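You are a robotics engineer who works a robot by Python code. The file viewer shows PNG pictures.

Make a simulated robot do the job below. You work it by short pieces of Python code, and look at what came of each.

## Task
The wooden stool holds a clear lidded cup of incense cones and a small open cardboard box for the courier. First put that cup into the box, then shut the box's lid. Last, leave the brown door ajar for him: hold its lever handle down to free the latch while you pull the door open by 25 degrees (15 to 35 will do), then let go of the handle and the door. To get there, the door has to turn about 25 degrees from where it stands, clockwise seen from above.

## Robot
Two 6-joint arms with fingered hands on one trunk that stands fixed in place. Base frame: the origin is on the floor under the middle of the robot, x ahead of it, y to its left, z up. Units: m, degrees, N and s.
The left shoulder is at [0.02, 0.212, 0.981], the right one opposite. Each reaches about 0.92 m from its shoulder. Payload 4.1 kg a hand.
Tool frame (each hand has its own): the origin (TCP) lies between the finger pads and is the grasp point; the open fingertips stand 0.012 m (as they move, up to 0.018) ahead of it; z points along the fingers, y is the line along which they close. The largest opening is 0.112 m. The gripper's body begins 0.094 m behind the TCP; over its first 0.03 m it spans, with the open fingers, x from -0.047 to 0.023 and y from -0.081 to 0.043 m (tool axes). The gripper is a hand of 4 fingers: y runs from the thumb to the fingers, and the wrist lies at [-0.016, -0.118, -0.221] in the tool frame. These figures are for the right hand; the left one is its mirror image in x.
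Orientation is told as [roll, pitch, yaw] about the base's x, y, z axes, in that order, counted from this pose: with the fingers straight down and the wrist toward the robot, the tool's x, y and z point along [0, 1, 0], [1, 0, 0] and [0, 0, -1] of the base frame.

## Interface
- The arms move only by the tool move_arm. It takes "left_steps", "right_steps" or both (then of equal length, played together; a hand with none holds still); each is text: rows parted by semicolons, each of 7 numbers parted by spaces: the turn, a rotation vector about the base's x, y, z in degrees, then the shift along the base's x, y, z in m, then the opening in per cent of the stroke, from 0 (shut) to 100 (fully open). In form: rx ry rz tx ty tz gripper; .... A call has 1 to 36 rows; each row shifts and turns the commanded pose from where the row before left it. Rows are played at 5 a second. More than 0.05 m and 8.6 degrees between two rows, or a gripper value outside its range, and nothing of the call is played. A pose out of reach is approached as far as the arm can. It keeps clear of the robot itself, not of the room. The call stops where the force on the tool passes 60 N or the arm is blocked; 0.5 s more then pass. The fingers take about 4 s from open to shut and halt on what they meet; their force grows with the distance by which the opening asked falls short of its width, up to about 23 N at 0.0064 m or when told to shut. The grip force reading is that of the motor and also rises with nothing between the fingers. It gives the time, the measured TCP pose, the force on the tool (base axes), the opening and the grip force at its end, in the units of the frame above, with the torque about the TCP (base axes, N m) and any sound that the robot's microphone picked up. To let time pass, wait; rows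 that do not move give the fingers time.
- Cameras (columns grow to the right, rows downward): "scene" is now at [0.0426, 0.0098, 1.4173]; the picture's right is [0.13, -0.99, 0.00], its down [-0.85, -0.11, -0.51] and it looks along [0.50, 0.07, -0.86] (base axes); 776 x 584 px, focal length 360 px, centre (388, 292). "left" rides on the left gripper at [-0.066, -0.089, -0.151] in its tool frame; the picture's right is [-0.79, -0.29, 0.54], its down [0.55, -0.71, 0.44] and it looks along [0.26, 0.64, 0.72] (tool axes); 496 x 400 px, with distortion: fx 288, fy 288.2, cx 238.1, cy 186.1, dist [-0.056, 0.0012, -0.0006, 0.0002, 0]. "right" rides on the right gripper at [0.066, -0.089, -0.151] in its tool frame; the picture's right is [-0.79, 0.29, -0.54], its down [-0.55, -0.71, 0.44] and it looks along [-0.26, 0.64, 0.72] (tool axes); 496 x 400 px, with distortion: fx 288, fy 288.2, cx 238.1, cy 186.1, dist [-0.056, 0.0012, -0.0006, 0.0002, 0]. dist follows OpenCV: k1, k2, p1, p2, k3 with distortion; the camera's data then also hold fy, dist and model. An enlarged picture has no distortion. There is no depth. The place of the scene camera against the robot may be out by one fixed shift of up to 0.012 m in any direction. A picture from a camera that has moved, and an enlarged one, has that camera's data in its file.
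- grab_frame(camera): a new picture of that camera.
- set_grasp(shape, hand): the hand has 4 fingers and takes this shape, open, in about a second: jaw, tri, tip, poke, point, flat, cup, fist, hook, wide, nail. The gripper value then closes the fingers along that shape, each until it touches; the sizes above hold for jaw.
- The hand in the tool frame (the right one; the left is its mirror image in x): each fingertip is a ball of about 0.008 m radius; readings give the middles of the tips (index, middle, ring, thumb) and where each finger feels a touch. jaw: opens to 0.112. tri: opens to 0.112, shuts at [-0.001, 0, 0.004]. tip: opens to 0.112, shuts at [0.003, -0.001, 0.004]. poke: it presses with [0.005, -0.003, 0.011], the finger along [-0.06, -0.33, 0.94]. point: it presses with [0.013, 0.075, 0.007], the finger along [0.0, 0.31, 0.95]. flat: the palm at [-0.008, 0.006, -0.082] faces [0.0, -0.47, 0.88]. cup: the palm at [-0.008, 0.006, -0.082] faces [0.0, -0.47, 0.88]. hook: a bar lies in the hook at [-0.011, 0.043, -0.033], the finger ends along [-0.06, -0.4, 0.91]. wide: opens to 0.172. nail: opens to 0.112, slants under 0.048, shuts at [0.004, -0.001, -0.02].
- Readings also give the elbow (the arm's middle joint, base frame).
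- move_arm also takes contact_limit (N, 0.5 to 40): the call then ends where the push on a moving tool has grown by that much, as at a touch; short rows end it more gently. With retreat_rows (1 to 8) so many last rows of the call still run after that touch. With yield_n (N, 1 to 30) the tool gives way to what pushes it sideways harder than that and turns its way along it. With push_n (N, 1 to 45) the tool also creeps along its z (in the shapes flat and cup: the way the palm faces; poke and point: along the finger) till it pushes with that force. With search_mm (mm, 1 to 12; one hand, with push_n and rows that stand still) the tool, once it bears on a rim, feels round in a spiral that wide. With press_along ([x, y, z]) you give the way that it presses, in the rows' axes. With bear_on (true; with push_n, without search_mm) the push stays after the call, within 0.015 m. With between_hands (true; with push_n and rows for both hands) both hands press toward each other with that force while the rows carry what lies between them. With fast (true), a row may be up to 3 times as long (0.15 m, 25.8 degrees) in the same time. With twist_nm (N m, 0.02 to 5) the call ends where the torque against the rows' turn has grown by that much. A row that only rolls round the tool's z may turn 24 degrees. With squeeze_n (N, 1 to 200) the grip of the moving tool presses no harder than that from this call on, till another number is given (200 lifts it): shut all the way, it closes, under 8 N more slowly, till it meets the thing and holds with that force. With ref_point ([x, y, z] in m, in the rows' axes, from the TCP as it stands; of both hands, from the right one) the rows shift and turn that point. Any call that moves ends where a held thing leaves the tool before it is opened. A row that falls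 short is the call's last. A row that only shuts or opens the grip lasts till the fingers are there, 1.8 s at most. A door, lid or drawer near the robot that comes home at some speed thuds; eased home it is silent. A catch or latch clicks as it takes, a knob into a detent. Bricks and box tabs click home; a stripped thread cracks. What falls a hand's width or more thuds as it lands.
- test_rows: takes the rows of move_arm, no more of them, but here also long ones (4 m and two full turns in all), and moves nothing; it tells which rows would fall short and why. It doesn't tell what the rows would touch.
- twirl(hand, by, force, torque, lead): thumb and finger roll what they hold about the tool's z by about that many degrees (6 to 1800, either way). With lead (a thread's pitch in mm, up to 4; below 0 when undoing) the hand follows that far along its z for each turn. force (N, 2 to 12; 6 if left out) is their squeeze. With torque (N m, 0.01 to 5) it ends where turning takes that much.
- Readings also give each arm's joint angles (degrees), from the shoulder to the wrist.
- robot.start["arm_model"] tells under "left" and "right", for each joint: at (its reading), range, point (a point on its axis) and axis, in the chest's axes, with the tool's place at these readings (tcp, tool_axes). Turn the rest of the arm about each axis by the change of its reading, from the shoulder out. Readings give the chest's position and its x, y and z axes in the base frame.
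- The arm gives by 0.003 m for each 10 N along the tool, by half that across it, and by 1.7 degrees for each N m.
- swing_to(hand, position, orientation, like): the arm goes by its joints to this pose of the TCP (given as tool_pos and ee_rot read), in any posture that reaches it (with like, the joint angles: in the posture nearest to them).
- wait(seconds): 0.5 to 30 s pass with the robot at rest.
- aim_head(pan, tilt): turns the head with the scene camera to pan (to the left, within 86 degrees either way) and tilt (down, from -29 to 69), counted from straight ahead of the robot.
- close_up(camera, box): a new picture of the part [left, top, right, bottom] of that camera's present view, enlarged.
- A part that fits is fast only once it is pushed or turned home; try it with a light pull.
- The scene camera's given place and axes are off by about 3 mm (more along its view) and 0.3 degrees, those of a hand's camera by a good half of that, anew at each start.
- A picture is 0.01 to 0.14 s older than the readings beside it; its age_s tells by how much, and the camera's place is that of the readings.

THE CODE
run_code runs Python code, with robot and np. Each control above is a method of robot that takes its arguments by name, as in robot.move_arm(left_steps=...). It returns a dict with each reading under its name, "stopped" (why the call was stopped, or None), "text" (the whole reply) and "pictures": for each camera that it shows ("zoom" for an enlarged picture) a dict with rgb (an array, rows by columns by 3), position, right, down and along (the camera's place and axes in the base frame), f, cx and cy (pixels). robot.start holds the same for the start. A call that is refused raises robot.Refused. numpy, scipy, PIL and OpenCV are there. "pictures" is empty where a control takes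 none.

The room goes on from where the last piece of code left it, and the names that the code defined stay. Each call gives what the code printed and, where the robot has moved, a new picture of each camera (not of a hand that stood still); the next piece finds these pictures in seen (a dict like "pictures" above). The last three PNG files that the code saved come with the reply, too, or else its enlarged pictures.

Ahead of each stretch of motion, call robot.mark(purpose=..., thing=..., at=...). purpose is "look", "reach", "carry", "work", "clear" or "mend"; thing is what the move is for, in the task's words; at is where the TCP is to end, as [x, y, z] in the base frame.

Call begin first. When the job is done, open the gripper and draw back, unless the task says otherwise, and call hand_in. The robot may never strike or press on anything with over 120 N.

Request:
begin()

```text
The code runs in /workdir/runs/start0.
time_s: 0.0
left_tool_pos: [0.4543, 0.0923, 1.1062]
left_ee_rot: [-0.1, -0.1, -8.9]
left_ft_force: [0.0, -0.4, -0.3]
left_torque: [0.0, -0.01, -0.01]
left_gripper_width: 0.1115
left_finger_force: 0.1
left_shape: jaw
left_fingertips: [[-0.0121, 0.0632, 0.0044], [0.0111, 0.0643, 0.0039], [0.0341, 0.0643, 0.0], [0.0003, -0.064, 0.0021]]
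left_joint angles: [-38.5, 8.3, 0.0, 110.9, -45.1, 46.5, 50.6]
left_elbow: [0.0886, 0.2863, 1.3405]
right_tool_pos: [0.5161, -0.3171, 1.109]
right_ee_rot: [0.0, 0.1, -9.1]
right_ft_force: [0.2, -0.7, -0.9]
right_torque: [0.03, -0.01, -0.01]
right_gripper_width: 0.1115
right_finger_force: 0.1
right_shape: jaw
right_fingertips: [[0.012, 0.0633, 0.0043], [-0.0102, 0.064, 0.0037], [-0.0345, 0.0639, 0.0007], [0.0003, -0.0643, 0.0023]]
right_joint angles: [-10.9, 7.2, 0.0, 98.4, -40.3, 46.5, 34.4]
right_elbow: [0.1, -0.32, 1.331]
chest position: [-0.0002, 0.0008, 0.9807]
chest axes: [[1.0, 0.0, 0.0], [0.0, 1.0, 0.0], [0.0, 0.0, 1.0]]
head pan, tilt: [7.6, 59.6]
at 0 s; pictures: scene, right, left
```

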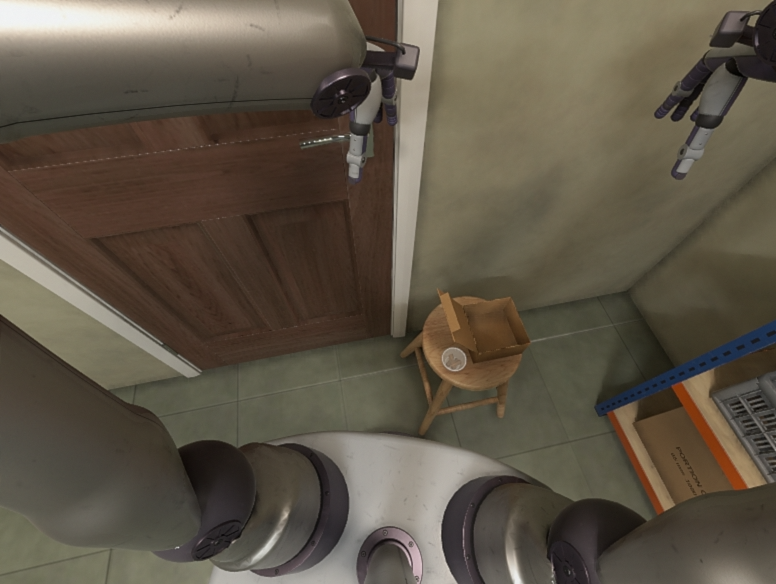

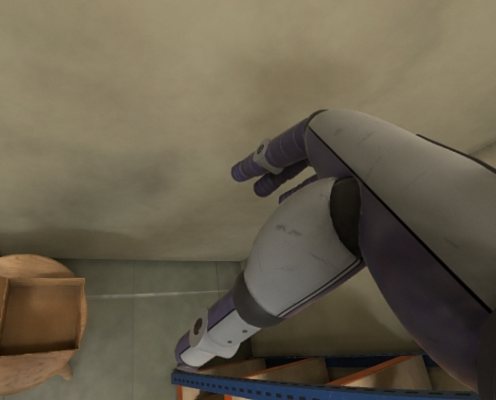

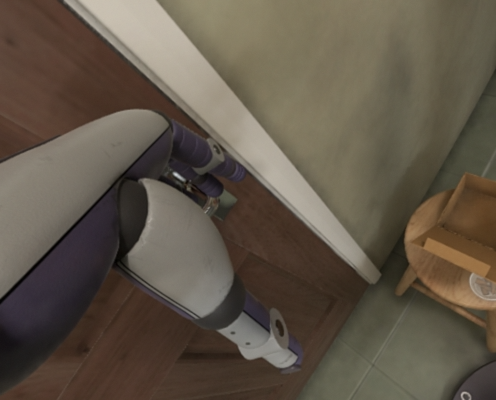

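```python
import pickle, json
print(robot.start.keys())
for k,v in robot.start['pictures'].items():
    print(k,{a:(b if a!='rgb' else b.shape) for a,b in v.items()})
print(robot.start['arm_model'])
from PIL import Image
r=robot.close_up(camera='scene',box=[400,270,560,410]); z1=r['pictures']['zoom']; print({a:(b if a!='rgb' else b.shape) for a,b in z1.items()})
r=robot.close_up(camera='scene',box=[280,90,410,200]); z2=r['pictures']['zoom']
```

```text
dict_keys(['stopped', 'text', 'time_s', 'left_tool_pos', 'left_ee_rot', 'left_ft_force', 'left_torque', 'left_gripper_width', 'left_finger_force', 'left_shape', 'left_fingertips', 'left_joint angles', 'left_elbow', 'right_tool_pos', 'right_ee_rot', 'right_ft_force', 'right_torque', 'right_gripper_width', 'right_finger_force', 'right_shape', 'right_fingertips', 'right_joint angles', 'right_elbow', 'chest position', 'chest axes', 'head pan, tilt', 'pictures', 'arm_model'])
scene {'position': array([0.0426, 0.0098, 1.4173]), 'right': array([ 0.133 , -0.9911,  0.    ]), 'down': array([-0.8545, -0.1147, -0.5067]), 'along': array([ 0.5022,  0.0674, -0.8621]), 'f': 359.5, 'cx': 388.0, 'cy': 292.0, 'age_s': 0.102, 'rgb': (584, 776, 3)}
right {'position': array([ 0.438 , -0.2351,  1.2602]), 'right': array([ 0.1581, -0.8276,  0.5386]), 'down': array([-0.7888, -0.434 , -0.4352]), 'along': array([ 0.5939, -0.356 , -0.7215]), 'f': 288.0, 'cx': 238.1, 'cy': 186.1, 'fy': 288.2, 'dist': array([-0.056 ,  0.0012, -0.0006,  0.0002,  0.    ]), 'model': 'radial', 'age_s': 0.115, 'rgb': (400, 496, 3)}
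left {'position': array([0.3554, 0.0422, 1.2579]), 'right': array([-0.4091, -0.7378, -0.537 ]), 'down': array([-0.6128,  0.6582, -0.4374]), 'along': array([ 0.6761,  0.1501, -0.7213]), 'f': 288.0, 'cx': 238.1, 'cy': 186.1, 'fy': 288.2, 'dist': array([-0.056 ,  0.0012, -0.0006,  0.0002,  0.    ]), 'model': 'radial', 'age_s': 0.111, 'rgb': (400, 496, 3)}
{'left': {'at': [-38.48, 8.33, 0.0, 110.92, -45.12, 46.5, 50.63], 'range': [[-129.0, 129.0], [-84.0, 118.0], [0.0, 0.0], [2.0, 147.0], [-164.0, 164.0], [-115.0, 115.0], [-172.0, 172.0]], 'point': [[0.02, 0.1566, -0.1514], [0.02, 0.2119, 0.0], [0.0327, 0.2404, 0.1072], [0.0904, 0.2839, 0.3602], [0.1656, 0.2235, 0.3692], [0.3405, 0.1272, 0.3463], [0.3821, 0.1205, 0.2904]], 'axis': [[0.0, 0.3429, 0.9394], [0.6222, 0.7354, -0.2684], [0.0, 0.0, 0.0], [0.6222, 0.7354, -0.2684], [-0.683, 0.6775, 0.2728], [0.7101, 0.5286, 0.4652], [-0.5942, 0.0954, 0.7987]], 'slides': [False, False, False, False, False, False, False], 'tcp': [0.4546, 0.0922, 0.1249], 'tool_axes': [[0.1584, 0.9874, -0.0001], [0.9874, -0.1584, -0.0001], [-0.0001, -0.0001, -1.0]]}, 'right': {'at': [-10.93, 7.21, 0.0, 98.36, -40.29, 46.49, 34.38], 'range': [[-129.0, 129.0], [-84.0, 118.0], [0.0, 0.0], [2.0, 147.0], [-164.0, 164.0], [-115.0, 115.0], [-172.0, 172.0]], 'point': [[0.02, -0.1566, -0.1514], [0.02, -0.2119, 0.0], [0.0338, -0.2474, 0.105], [0.1012, -0.3222, 0.348], [0.1958, -0.3088, 0.3645], [0.3961, -0.3139, 0.3495], [0.4377, -0.3206, 0.2936]], 'axis': [[0.0, 0.3429, -0.9394], [-0.1896, 0.9223, 0.3367], [0.0, 0.0, 0.0], [-0.1896, 0.9223, 0.3367], [0.9459, 0.2636, -0.1895], [-0.315, 0.8863, -0.3396], [0.5943, -0.0948, -0.7987]], 'slides': [False, False, False, False, False, False, False], 'tcp': [0.5154, -0.3163, 0.1282], 'tool_axes': [[0.1579, 0.9875, 0.0003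], [0.9875, -0.1579, 0.0], [0.0, 0.0003, -1.0]]}}
{'position': array([0.0426, 0.0098, 1.4173]), 'right': array([ 0.133 , -0.9911,  0.    ]), 'down': array([-0.8545, -0.1147, -0.5067]), 'along': array([ 0.5022,  0.0674, -0.8621]), 'f': 1499.8, 'cx': 4.2, 'cy': 91.8, 'age_s': 0.102, 'rgb': (584, 776, 3)}
at 0 s; pictures: 002_zoom.png, 003_zoom.png
```

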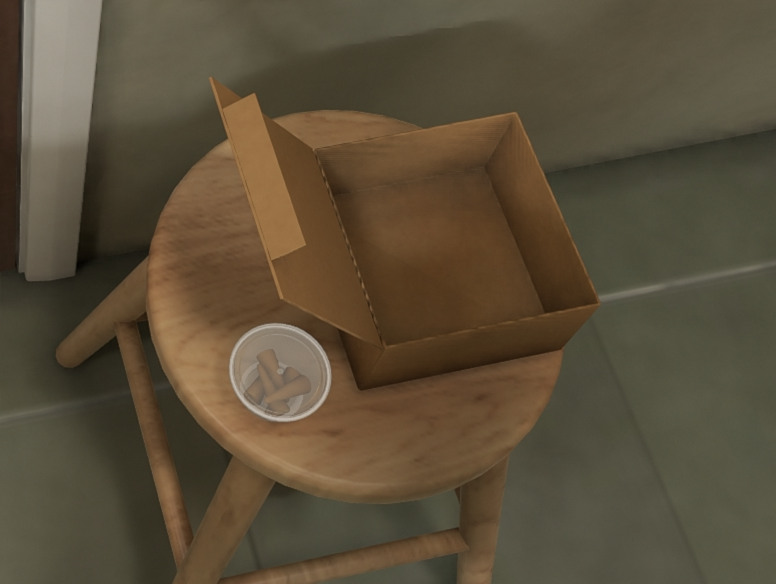

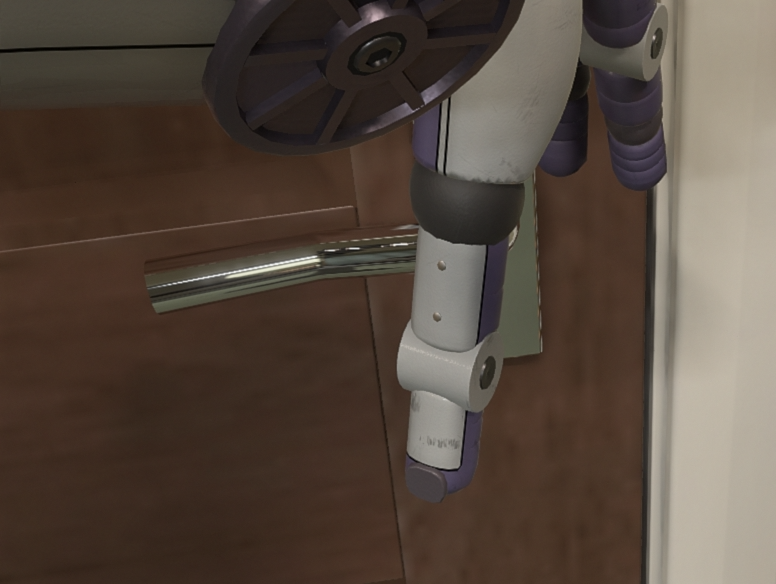

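```python
import cv2
def info(z): return {a:(b if a!='rgb' else b.shape) for a,b in z.items()}
r=robot.close_up(camera='right',box=[0,240,160,400]); zr=r['pictures']['zoom']; print(info(zr))
r=robot.close_up(camera='left',box=[356,160,496,330]); zl=r['pictures']['zoom']; print(info(zl))
r=robot.close_up(camera='left',box=[140,140,280,250]); zl2=r['pictures']['zoom']; print(info(zl2))
```

```text
{'position': array([ 0.438 , -0.2351,  1.2602]), 'right': array([ 0.1581, -0.8276,  0.5386]), 'down': array([-0.7888, -0.434 , -0.4352]), 'along': array([ 0.5939, -0.356 , -0.7215]), 'f': 635.9, 'cx': 620.6, 'cy': -119.7, 'age_s': 0.115, 'rgb': (394, 496, 3)}
{'position': array([0.3554, 0.0422, 1.2579]), 'right': array([-0.4091, -0.7378, -0.537 ]), 'down': array([-0.6128,  0.6582, -0.4374]), 'along': array([ 0.6761,  0.1501, -0.7213]), 'f': 625.9, 'cx': -149.8, 'cy': 59.1, 'age_s': 0.111, 'rgb': (394, 496, 3)}
{'position': array([0.3554, 0.0422, 1.2579]), 'right': array([-0.4091, -0.7378, -0.537 ]), 'down': array([-0.6128,  0.6582, -0.4374]), 'along': array([ 0.6761,  0.1501, -0.7213]), 'f': 1012.1, 'cx': 348.0, 'cy': 165.2, 'age_s': 0.111, 'rgb': (394, 496, 3)}
at 0 s; pictures: 004_zoom.png, 005_zoom.png, 006_zoom.png
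```

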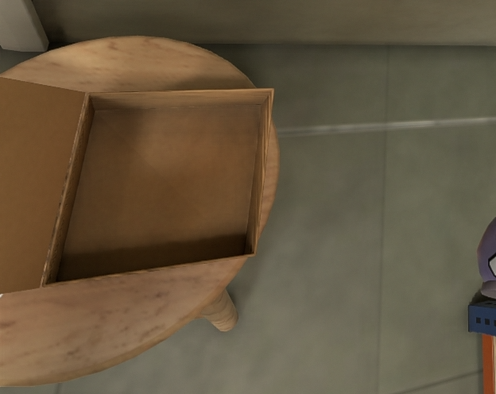

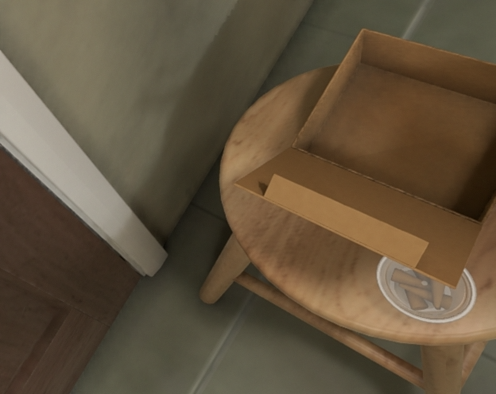

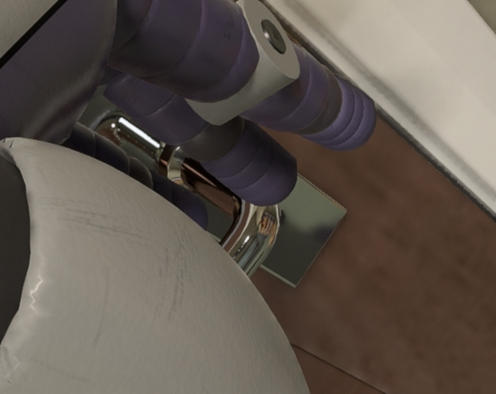

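```python
from scipy.spatial.transform import Rotation as Rot
np.set_printoptions(precision=4,suppress=True,linewidth=150)
def ray(c,u,v):
    if 'dist' in c and c['dist'] is not None:
        K=np.array([[c['f'],0,c['cx']],[0,c.get('fy',c['f']),c['cy']],[0,0,1.]])
        x,y=cv2.undistortPoints(np.array([[[u,v]]],float),K,np.array(c['dist'],float))[0,0]
    else:
        x=(u-c['cx'])/c['f']; y=(v-c['cy'])/c['f']
    d=np.array(c['along'])+x*np.array(c['right'])+y*np.array(c['down'])
    return np.array(c['position'],float),d/np.linalg.norm(d)
def tri(*obs):
    A=np.zeros((3,3));b=np.zeros(3);rs=[]
    for c,u,v in obs:
        o,d=ray(c,u,v);M=np.eye(3)-np.outer(d,d);A+=M;b+=M@o;rs.append((o,M))
    p=np.linalg.solve(A,b)
    return p,[round(float(np.linalg.norm(M@(p-o))),4) for o,M in rs]
def atz(c,u,v,z):
    o,d=ray(c,u,v);return o+d*(z-o[2])/d[2]
def proj(c,p):
    q=np.asarray(p,float)-c['position']
    x=q@c['right']/(q@c['along']);y=q@c['down']/(q@c['along'])
    if 'dist' in c:
        k1,k2,p1,p2,k3=c['dist'];r2=x*x+y*y;s=1+k1*r2+k2*r2*r2
        x,y=x*s+2*p1*x*y+p2*(r2+2*x*x),y*s+p1*(r2+2*y*y)+2*p2*x*y
    return np.array([c['cx']+c['f']*x,c['cy']+c.get('fy',c['f'])*y]).T
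print('far right top',tri((z1,515,113),(zr,273,89),(zl,363,29)))
print('far hinge top',tri((z1,315,150),(zr,87,93),(zl,294,147)))
print('near right top',tri((z1,598,303),(zr,255,255)))
print('near hinge top',tri((z1,383,346),(zr,43,287),(zl,482,222)))
print('lid far tip',tri((z1,209,77),(zl,233,182)))
print('lid near tip',tri((z1,281,298),(zl,456,288)))
print('flap far tip',tri((z1,254,94),(zl,275,175)))
print('flap near tip',tri((z1,305,245),(zl,429,241)))
print('flap far root',tri((z1,222,110),(zl,264,196)))
print('flap near root',tri((z1,271,260),(zl,416,268)))
print('cup',tri((z1,280,372),(zl,426,283)))
print('door frame foot', tri((z1,26,281),(zl,151,277)),tri((z1,76,275),(zl,167,255)))
r=robot.close_up(camera='scene',box=[425,325,495,385]); z3=r['pictures']['zoom']; print(info(z3))
r=robot.close_up(camera='left',box=[440,250,496,310]); zl3=r['pictures']['zoom']; print(info(zl3))
```

```text
far right top (array([ 0.5923, -0.2668,  0.5292]), [0.0027, 0.0037, 0.0015])
far hinge top (array([ 0.5435, -0.1315,  0.5326]), [0.0029, 0.0045, 0.0016])
near right top (array([ 0.4588, -0.3144,  0.5253]), [0.002, 0.002])
near hinge top (array([ 0.4099, -0.1792,  0.5313]), [0.0018, 0.0025, 0.0018])
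lid far tip (array([ 0.5211, -0.0509,  0.6418]), [0.0002, 0.0002])
lid near tip (array([ 0.3797, -0.0983,  0.6497]), [0.0001, 0.0001])
flap far tip (array([ 0.5016, -0.0756,  0.6599]), [0.0005, 0.0005])
flap near tip (array([ 0.4085, -0.109 ,  0.6602]), [0.0003, 0.0003])
flap far root (array([ 0.4977, -0.0594,  0.6442]), [0.0002, 0.0002])
flap near root (array([ 0.4011, -0.0914,  0.651 ]), [0.0003, 0.0003])
cup (array([ 0.4009, -0.1233,  0.4834]), [0.0001, 0.0001])
door frame foot (array([ 0.6538,  0.0695, -0.0109]), [0.0003, 0.0003]) (array([ 0.6667,  0.0209, -0.01  ]), [0.0019, 0.0019])
{'position': array([0.0426, 0.0098, 1.4173]), 'right': array([ 0.133 , -0.9911,  0.    ]), 'down': array([-0.8545, -0.1147, -0.5067]), 'along': array([ 0.5022,  0.0674, -0.8621]), 'f': 3499.5, 'cx': -312.8, 'cy': -321.2, 'age_s': 0.102, 'rgb': (584, 776, 3)}
{'position': array([0.3554, 0.0422, 1.2579]), 'right': array([-0.4091, -0.7378, -0.537 ]), 'down': array([-0.6128,  0.6582, -0.4374]), 'along': array([ 0.6761,  0.1501, -0.7213]), 'f': 1720.5, 'cx': -1195.1, 'cy': -394.9, 'age_s': 0.111, 'rgb': (394, 496, 3)}
at 0 s; pictures: 007_zoom.png, 008_zoom.png
```

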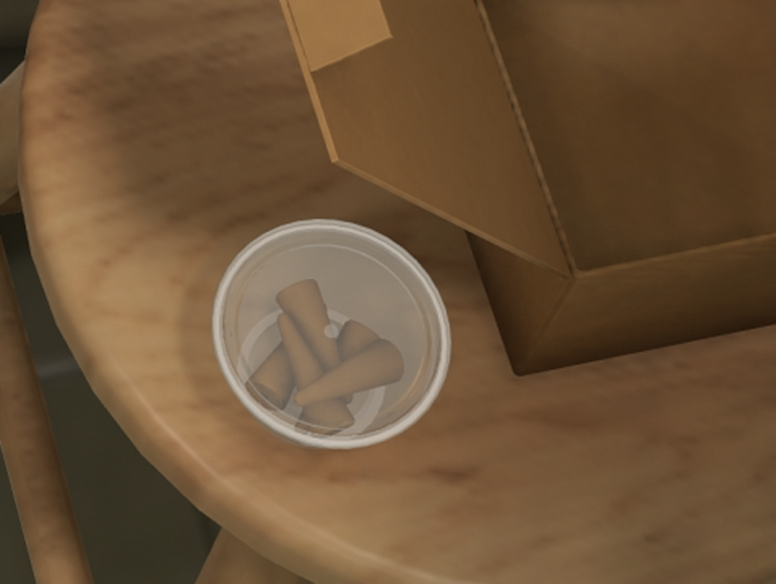

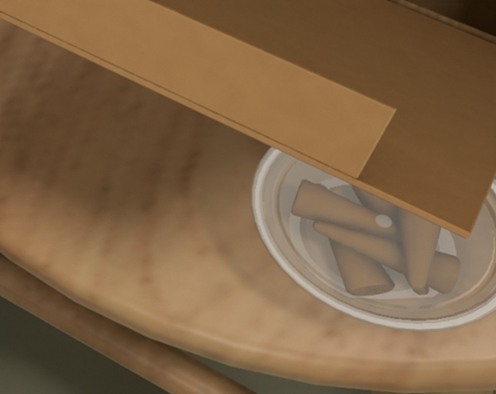

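```python
def save(z,name,scale=1,grid=None):
    im=Image.fromarray(z['rgb'])
    if scale!=1: im=im.resize((int(im.width*scale),int(im.height*scale)),Image.LANCZOS)
    im.save(name)
r=robot.close_up(camera='scene',box=[425,282,541,369]); z4=r['pictures']['zoom']; print(info(z4))
r=robot.close_up(camera='scene',box=[600,0,776,190]); z5=r['pictures']['zoom']; print(info(z5))
r=robot.close_up(camera='scene',box=[280,20,460,190]); z6=r['pictures']['zoom']; print(info(z6))
```

```text
{'position': array([0.0426, 0.0098, 1.4173]), 'right': array([ 0.133 , -0.9911,  0.    ]), 'down': array([-0.8545, -0.1147, -0.5067]), 'along': array([ 0.5022,  0.0674, -0.8621]), 'f': 2405.1, 'cx': -247.5, 'cy': 67.9, 'age_s': 0.102, 'rgb': (584, 776, 3)}
{'position': array([0.0426, 0.0098, 1.4173]), 'right': array([ 0.133 , -0.9911,  0.    ]), 'down': array([-0.8545, -0.1147, -0.5067]), 'along': array([ 0.5022,  0.0674, -0.8621]), 'f': 1105.1, 'cx': -416.6, 'cy': 897.5, 'age_s': 0.102, 'rgb': (584, 776, 3)}
{'position': array([0.0426, 0.0098, 1.4173]), 'right': array([ 0.133 , -0.9911,  0.    ]), 'down': array([-0.8545, -0.1147, -0.5067]), 'along': array([ 0.5022,  0.0674, -0.8621]), 'f': 1235.1, 'cx': 449.8, 'cy': 934.4, 'age_s': 0.102, 'rgb': (584, 776, 3)}
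at 0 s; pictures: 009_zoom.png, 010_zoom.png, 011_zoom.png
```

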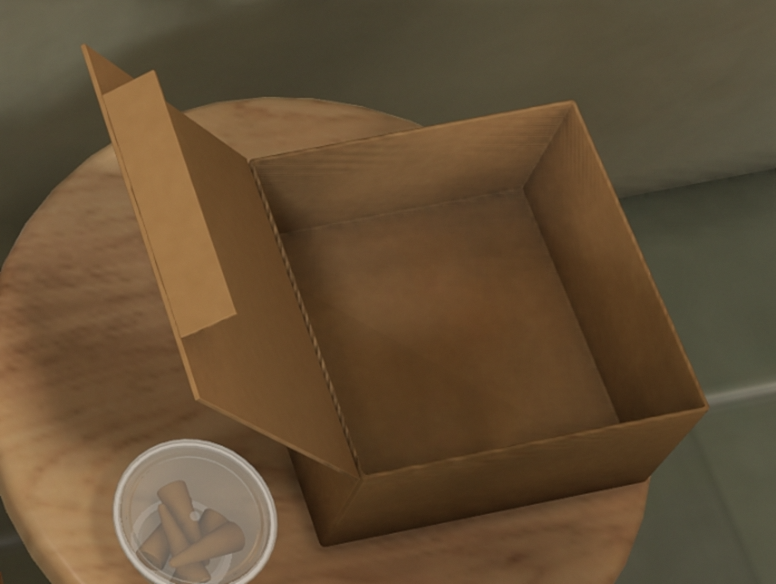

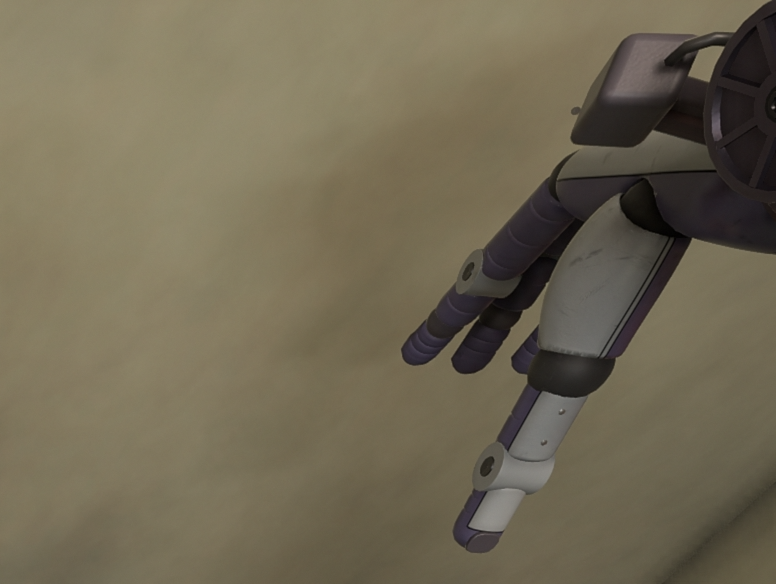

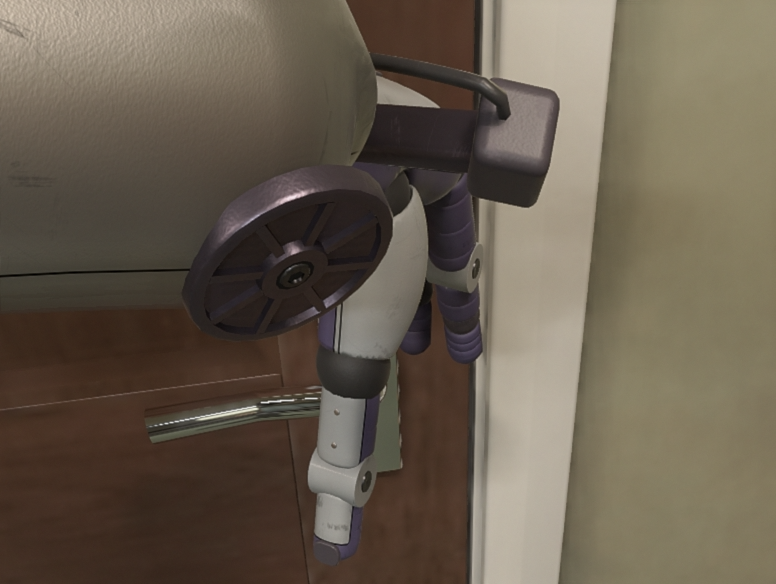

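```python
R0=np.array([[0,1,0],[1,0,0],[0,0,-1.]]).T
def Rof(rpy): return Rot.from_euler('xyz',rpy,degrees=True).as_matrix()@R0
def rpyof(R): return Rot.from_matrix(R@R0.T).as_euler('xyz',degrees=True)
S=robot.start
def tips(s,h):
    return np.array(s[h+'_tool_pos'])+np.array(s[h+'_fingertips'])@Rof(s[h+'_ee_rot']).T
for h,z in(('right',z5),('left',z6),('left',z2)):
    print(h,[proj(z,p).round(1) for p in tips(S,h)])
for h in('right','left'):
    print(h,[proj(S['pictures'][h],p).round(1) for p in tips(S,h)])
print([proj(zl2,p).round(1) for p in tips(S,'left')])
print('hand cams only')
print('far right top',tri((zr,273,89),(zl,363,29)))
print('far hinge top',tri((zr,87,93),(zl,294,147)))
print('near hinge top',tri((zr,43,287),(zl,482,222)))
r=robot.close_up(camera='right',box=[0,265,100,365]); zr2=r['pictures']['zoom']; save(zr2,'a.png',2)
r=robot.close_up(camera='left',box=[400,165,496,290]); zl4=r['pictures']['zoom']; save(zl4,'b.png',2)
save(z4,'c.png',2)
```

```text
right [array([423.6, 334.3]), array([475.3, 340.5]), array([536.7, 343.7]), array([483. , 514.4])]
left [array([456. , 330.9]), array([403.6, 318.6]), array([350.8, 300.5]), array([325.3, 524.8])]
left [array([625.9, 139.7]), array([544.9, 120.8]), array([463.4,  92.7]), array([423.8, 439.4])]
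right [array([244.6, 173.5]), array([266.9, 188.1]), array([291.9, 203. ]), array([197.1, 353.9])]
left [array([235. , 172.2]), array([211.5, 187.4]), array([186.9, 201.1]), array([284.1, 352.5])]
[array([337.1, 116.4]), array([254.4, 169.9]), array([167.7, 217.9]), array([513.3, 762.5])]
hand cams only
far right top (array([ 0.5911, -0.2643,  0.5381]), [0.0019, 0.0019])
far hinge top (array([ 0.5432, -0.1303,  0.54  ]), [0.0027, 0.0027])
near hinge top (array([ 0.4106, -0.1783,  0.5396]), [0.0012, 0.0012])
at 0 s; pictures: a.png, b.png, c.png
```

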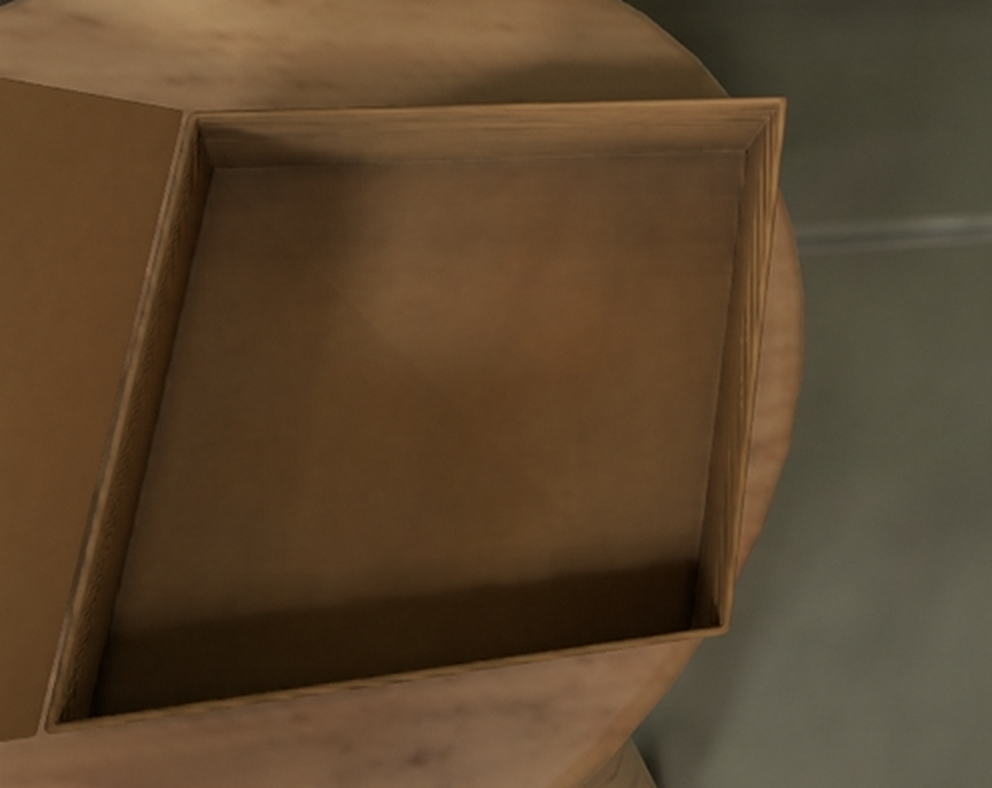

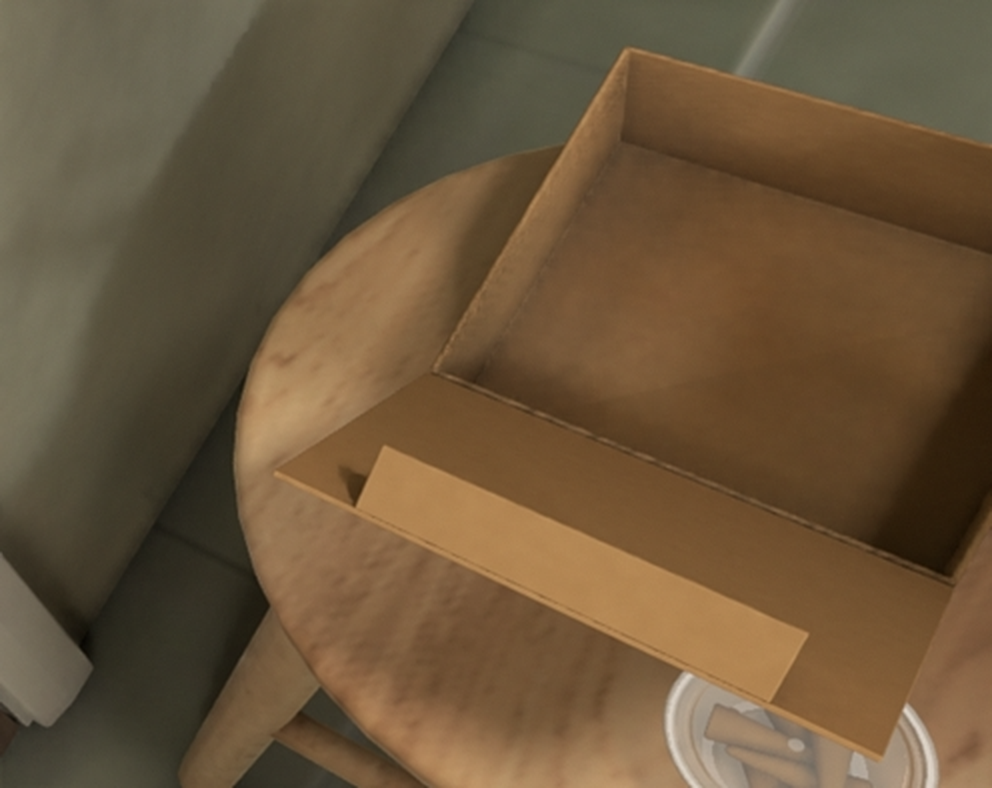

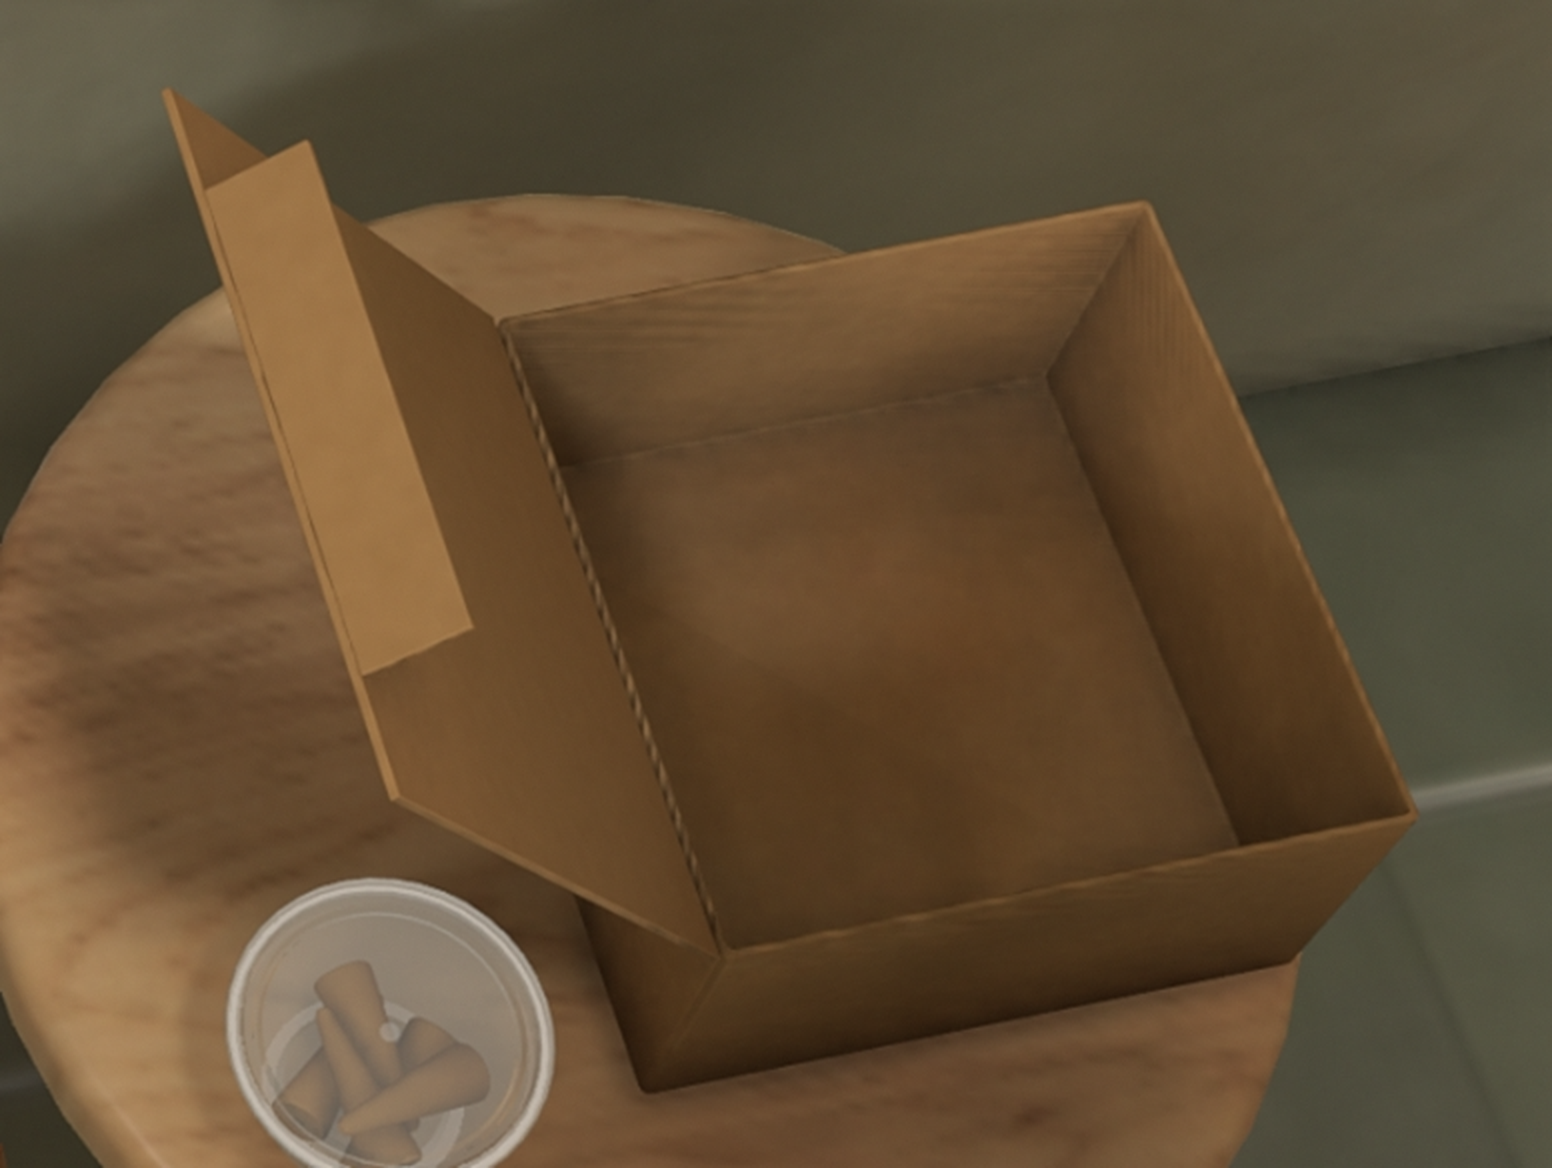

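```python
from scipy.optimize import least_squares
def adj(c,d):
    R=Rot.from_rotvec(d[3:6]).as_matrix(); c2=dict(c)
    c2['position']=np.array(c['position'])+d[:3]
    for k in('right','down','along'): c2[k]=R@np.array(c[k])
    return c2
def boxpts(b):
    x,y,zt,yaw,L,W,H,ang,Wl,fa,fl=b
    u=np.array([np.cos(yaw),np.sin(yaw),0]);v=np.array([-np.sin(yaw),np.cos(yaw),0]);k=np.array([0,0,1.])
    o=np.array([x,y,zt]); ld=-v*np.cos(ang)+k*np.sin(ang); ln=-v*np.sin(ang)*1+(-k)*np.cos(ang)
    P=dict(nh=o,fh=o+L*u,nr=o-W*v,fr=o+L*u-W*v,nhb=o-H*k,nrb=o-W*v-H*k,
      frib=o+(L-.003)*u-(W-.003)*v-(H-.003)*k,fhib=o+(L-.003)*u-.003*v-(H-.003)*k,
      ln=o+Wl*ld-ln*.0015,lf=o+L*u+Wl*ld-ln*.0015)
    return P
obs=[('s',z4,'nh',724/2,958/2),('s',z4,'fh',499/2,321/2),('s',z4,'nr',1417/2,818/2),('s',z4,'fr',1148/2,202/2),('s',z4,'nhb',645/2,1094/2),('s',z4,'nrb',1297/2,960/2),('s',z4,'frib',1047/2,376/2),('s',z4,'ln',394/2,798/2),('s',z4,'lf',167/2,91/2),
('r',zr2,'nh',49/2,733/2),('r',zr2,'fh',189/2,112/2),('r',zr2,'nr',728/2,633/2),('r',zr2,'fr',786/2,98/2),('r',zr2,'frib',746/2,150/2),('r',zr2,'fhib',214/2,168/2),
('l',zl4,'nh',954/2,585/2),('l',zl4,'fh',433/2,372/2),('l',zl4,'fr',625/2,47/2),('l',zl4,'frib',622/2,140/2),('l',zl4,'ln',881/2,757/2),('l',zl4,'lf',275/2,472/2)]
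tr=tips(S,'right');tl=tips(S,'left')
fix=[('s',z5,tr[0],417,350),('s',z5,tr[1],466,358),('s',z5,tr[2],527,360),('s',z5,tr[3],476,531),('s',z2,tl[0],638,163),('s',z2,tl[1],561,149),('s',z2,tl[3],440,468),('l',zl2,tl[0],341,117),('l',zl2,tl[1],261,170)]
def res(p):
    D=dict(s=p[0:6],r=p[6:12],l=p[12:18]);P=boxpts(p[18:29]);out=[]
    for k,c,n,u,v in obs: out+=list((proj(adj(c,D[k]),P[n])-[u,v])/1.5)
    for k,c,X,u,v in fix: out+=list((proj(adj(c,D[k]),X)-[u,v])/5)
    F=np.array([p[29],p[30],0])
    out+=list((proj(adj(z1,D['s']),F)-[26,281])/2)+list((proj(adj(zl,D['l']),F)-[151,277])/2)
    out+=list(p[0:3]/.008)+list(p[3:6]/np.radians(.3))+list(p[6:9]/.002)+list(p[9:12]/np.radians(.2))+list(p[12:15]/.002)+list(p[15:18]/np.radians(.2))+[p[27],p[28]]
    return np.array(out)
p0=np.r_[np.zeros(18),.41,-.179,.535,.34,.142,.143,.075,2.2,.143,0,0,.65,.07]
sol=least_squares(res,p0,x_scale='jac');p=sol.x
sd=np.sqrt(np.diag(np.linalg.inv(sol.jac.T@sol.jac)))
print(sol.cost,sol.fun.round(1));print(p[:6],p[6:12],p[12:18]);print(p[18:],sd[18:],np.degrees(p[[21,25]]))
DS,DR,DL=p[:6],p[6:12],p[12:18];BX=p[18:29]
print(boxpts(BX))
print('cup lid centre',tri((adj(z3,DS),331,331),(adj(zl3,DL),383,221)))
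for n,a,b in(('flap far tip',(307,141),(385,446)),('flap near tip',(472,627),(808,634)),('flap far root',(207,189),(357,506)),('flap near root',(364,675),(772,700))):
    print(n,tri((adj(z4,DS),a[0]/2,a[1]/2),(adj(zl4,DL),b[0]/2,b[1]/2)))
```

```text
7.385945486694608 [ 0.1  0.5  0.1  0.6  0.4  0.6 -0.   0.   0.1 -1.  -0.5 -0.6 -0.6  0.1  0.2 -0.3 -0.   0.2 -1.3  0.2  0.5  0.   0.4 -0.3  0.6 -0.3 -0.6 -0.   0.9
  0.5  0.2 -0.1 -0.9 -0.5  0.3 -0.5 -0.1  0.2  0.   0.4  0.1  0.1  0.2  0.1  0.6 -0.3  0.5 -0.  -0.1 -0.3 -0.1  0.8 -0.6 -0.1 -0.  -0.7  0.4 -0.
 -0.2  0.1  0.2 -0.1 -0.2  0.4 -0.3  0.2  1.   0.3 -0.3  0.3 -0.1 -0.3  0.4 -0.7  0.2 -0.5  0.1  0.2  0.3  0.3 -0.5  0.2  0.   0. ]
[-0.0021  0.0018  0.0082  0.0013 -0.0014  0.0016] [-0.0002 -0.0007  0.0008 -0.0023  0.0008 -0.0017] [ 0.0001  0.0005  0.0006  0.0012 -0.0018  0.0008]
[ 0.4103 -0.1789  0.5288  0.3386  0.145   0.1452  0.0767  2.1761  0.1524  0.      0.      0.6532  0.0734] [0.0017 0.0015 0.0049 0.0025 0.0009 0.0009 0.0012 0.005  0.0019 1.     1.     0.0033 0.003 ] [ 19.4004 124.6817]
{'nh': array([ 0.4103, -0.1789,  0.5288]), 'fh': array([ 0.5471, -0.1308,  0.5288]), 'nr': array([ 0.4586, -0.3159,  0.5288]), 'fr': array([ 0.5953, -0.2678,  0.5288]), 'nhb': array([ 0.4103, -0.1789,  0.4521]), 'nrb': array([ 0.4586, -0.3159,  0.4521]), 'frib': array([ 0.5915, -0.2659,  0.4551]), 'fhib': array([ 0.5452, -0.1346,  0.4551]), 'ln': array([ 0.3811, -0.096 ,  0.6533]), 'lf': array([ 0.5179, -0.0478,  0.6533])}
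cup lid centre (array([ 0.403 , -0.1204,  0.486 ]), [0.0001, 0.0001])
flap far tip (array([ 0.5017, -0.0727,  0.6679]), [0.0001, 0.0001])
flap near tip (array([ 0.4087, -0.1059,  0.6665]), [0.0002, 0.0002])
flap far root (array([ 0.4962, -0.0563,  0.656 ]), [0.0, 0.0])
flap near root (array([ 0.4028, -0.0896,  0.6548]), [0.0001, 0.0001])
at 0 s; pictures: none, as the robot has not moved
```

```python
def totool(c,s,h):
    R=Rof(s[h+'_ee_rot']);t=np.array(s[h+'_tool_pos']);M=np.diag([-1,1,1]) if h=='left' else np.eye(3)
    c2=dict(c);c2['position']=M@R.T@(c['position']-t)
    for k in('right','down','along'): c2[k]=M@R.T@c[k]
    return c2
A=totool(adj(z5,DS),S,'right');B=totool(adj(z6,DS),S,'left');C=totool(S['pictures']['right'],S,'right')
for n,a,b,c in(('idx pip disc',(468,272),(477,268),(261,149)),('th ip disc',(487,467),(366,481),(197,326)),('th mcp',(571,371),(353,372),(258,298)),('th base',(645,208),(385,195),(345,215)),('idx mcp',(572,180),(445,170),(325,140)),('idx dip',(441,324),(460,318),(252,166))):
    print(n,tri((A,*a),(B,*b),(C,*c)))
print('cam box',tri((A,630,90),(B,515,140)))
# cup rim
c=adj(z3,DS)
pts=np.array([atz(c,u,v,0.486) for u,v in[(213,322),(320,219),(452,340),(342,449),(245,250),(410,255),(425,410),(250,412)]])
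f=least_squares(lambda q:np.linalg.norm(pts[:,:2]-q[:2],axis=1)-q[2],[.4,-.12,.03]);print(f.x,f.fun)
c=adj(zl3,DL)
pts=np.array([atz(c,u,v,0.486) for u,v in[(251,195),(270,148),(290,272),(360,318),(430,330),(490,315)]])
f=least_squares(lambda q:np.linalg.norm(pts[:,:2]-q[:2],axis=1)-q[2],[.4,-.12,.03]);print(f.x,f.fun)
c=adj(z1,DS)
pts=np.array([atz(c,u,v,0.447) for u,v in[(147,290),(180,180),(330,110),(410,124),(562,360),(520,445),(370,502),(220,440)]])
f=least_squares(lambda q:np.linalg.norm(pts[:,:2]-q[:2],axis=1)-q[2],[.4,-.12,.13]);print('stool',f.x,f.fun)
sc=adj(S['pictures']['scene'],DS)
for n,u,v in(('door bottom R',391,335),('door bottom L',201,370),('wall foot',520,311),('corner',629,290),('wall L',108,389),('shelf foot',600,412),('frame L',188,377)):
    print(n,atz(sc,u,v,0))
AM=robot.start['arm_model'];CH=np.array(S['chest position'])
def fk(h,q,full=False):
    m=AM[h];R=np.eye(3);t=np.zeros(3);pts=[]
    for i in range(7):
        p=np.array(m['point'][i]);pts.append(R@p+t+CH)
        if i==2: continue
        Ri=Rot.from_rotvec(np.array(m['axis'][i])*np.radians(q[i]-m['at'][i])).as_matrix()
        t=t+R@(p-Ri@p);R=R@Ri
    P=R@np.array(m['tcp'])+t+CH;RR=R@np.array(m['tool_axes']).T
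    return (P,RR,np.array(pts)) if full else (P,RR)
IDX=[0,1,3,4,5,6]
def ik(h,P,R,q0):
    rg=np.array(AM[h]['range'])[IDX]
    def f(x):
        q=np.zeros(7);q[IDX]=x;p,r=fk(h,q)
        return np.r_[(p-P)*1000,Rot.from_matrix(r@R.T).as_rotvec()*300]
    s=least_squares(f,np.clip(np.array(q0,float)[IDX],rg[:,0]+.01,rg[:,1]-.01),bounds=(rg[:,0],rg[:,1]))
    q=np.zeros(7);q[IDX]=s.x
    return q,float(np.linalg.norm(s.fun))
for h in('left','right'):
    P,R,pts=fk(h,S[h+'_joint angles'],True);print(h,P,(pts-P)@R)
```

```text
idx pip disc (array([ 0.0248,  0.0383, -0.0459]), [0.0012, 0.0013, 0.0015])
th ip disc (array([ 0.0125, -0.0583, -0.022 ]), [0.0016, 0.0017, 0.003])
th mcp (array([ 0.0063, -0.0475, -0.0572]), [0.0023, 0.0012, 0.0035])
th base (array([ 0.0146, -0.0318, -0.1064]), [0.0017, 0.0025, 0.004])
idx mcp (array([ 0.0213,  0.0095, -0.0953]), [0.0012, 0.0013, 0.0016])
idx dip (array([ 0.0134,  0.057 , -0.0128]), [0.0006, 0.0012, 0.0016])
cam box (array([ 0.0697, -0.0959, -0.1634]), [0.0007, 0.0007])
[ 0.4027 -0.1206  0.0335] [-0.0003  0.0004  0.0002  0.0002 -0.0004  0.0001 -0.0006  0.0004]
[ 0.4029 -0.1218  0.0338] [ 0.0003 -0.0001 -0.0004  0.0002  0.0001 -0.0001]
stool [ 0.4835 -0.1749  0.1466] [-0.0013 -0.0001  0.0007  0.0004 -0.0012 -0.      0.001   0.0005]
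door bottom R [0.6625 0.0847 0.    ]
door bottom L [ 0.4048  0.8334 -0.    ]
wall foot [ 0.8548 -0.4706  0.    ]
corner [ 1.0331 -0.9743  0.    ]
wall L [0.2809 1.1692 0.    ]
shelf foot [ 0.4519 -0.7533  0.    ]
frame L [0.3699 0.874  0.    ]
left [0.4543 0.0929 1.106 ] [[-0.0052 -0.4394  0.2764]
 [ 0.0493 -0.4481  0.125 ]
 [ 0.0794 -0.4401  0.0178]
 [ 0.1315 -0.39   -0.2352]
 [ 0.0838 -0.3062 -0.2443]
 [ 0.0165 -0.1182 -0.2214]
 [ 0.0164 -0.0761 -0.1655]]
right [ 0.515  -0.3157  1.1086] [[ 0.0794 -0.5141  0.2797]
 [ 0.0248 -0.5054  0.1283]
 [-0.008  -0.4863  0.0233]
 [-0.0713 -0.4081 -0.2198]
 [-0.0431 -0.3168 -0.2363]
 [-0.0164 -0.1182 -0.2213]
 [-0.0165 -0.076  -0.1654]]
at 0 s; pictures: none, as the robot has not moved
```

```python
c2=adj(z2,DS);cl2=adj(zl2,DL)
pb=tri((c2,542,352),(cl2,296,287));print('plate bottom right',pb)
TH=np.radians(19.2);U=np.array([np.cos(TH),np.sin(TH),0]);V=np.array([-np.sin(TH),np.cos(TH),0]);K=np.array([0,0,1.])
RM=np.array([U,V,K])
def atu(c,a,b,u0):
    o,d=ray(c,a,b);return o+d*(u0-o@U)/(d@U)
print(RM@pb[0],RM@np.array([.6625,.0847,0]),RM@np.array([.4048,.8334,0]))
u0=pb[0]@U
print('plate top right',RM@atu(cl2,347,210,u0))
for du in(.04,.05,.06):
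    print(du,'tip',RM@atu(c2,151,288,u0-du),'mid',RM@atu(c2,320,254,u0-du),RM@atu(cl2,172,160,u0-du),'tip l',RM@atu(cl2,105,122,u0-du),'bend',RM@atu(cl2,245,212,u0-du))
print('mid',RM@tri((c2,320,254),(cl2,172,160))[0],tri((c2,320,254),(cl2,172,160))[1])
r=robot.close_up(camera='left',box=[155,155,240,225]); zl5=r['pictures']['zoom']; save(zl5,'a.png',2)
save(S['pictures']['scene'],'b.png',2)
```

```text
plate bottom right (array([0.5404, 0.1135, 1.027 ]), [0.0127, 0.0127])
[ 0.5477 -0.0705  1.027 ] [ 0.6535 -0.1379  0.    ] [0.6564 0.6539 0.    ]
plate top right [ 0.5477 -0.0891  1.0416]
0.04 tip [0.5077 0.0333 1.0856] mid [ 0.5077 -0.0136  1.0893] [ 0.5077 -0.0739  1.1354] tip l [ 0.5077 -0.0729  1.1529] bend [ 0.5077 -0.0732  1.1116]
0.05 tip [0.4977 0.0325 1.0929] mid [ 0.4977 -0.0133  1.0965] [ 0.4977 -0.074   1.1432] tip l [ 0.4977 -0.0731  1.1596] bend [ 0.4977 -0.0735  1.1209]
0.06 tip [0.4877 0.0317 1.1002] mid [ 0.4877 -0.0131  1.1037] [ 0.4877 -0.0742  1.151 ] tip l [ 0.4877 -0.0733  1.1663] bend [ 0.4877 -0.0737  1.1302]
mid [ 1.6011 -0.0475  0.2915] [0.0099, 0.0099]
at 0 s; pictures: a.png, b.png
```

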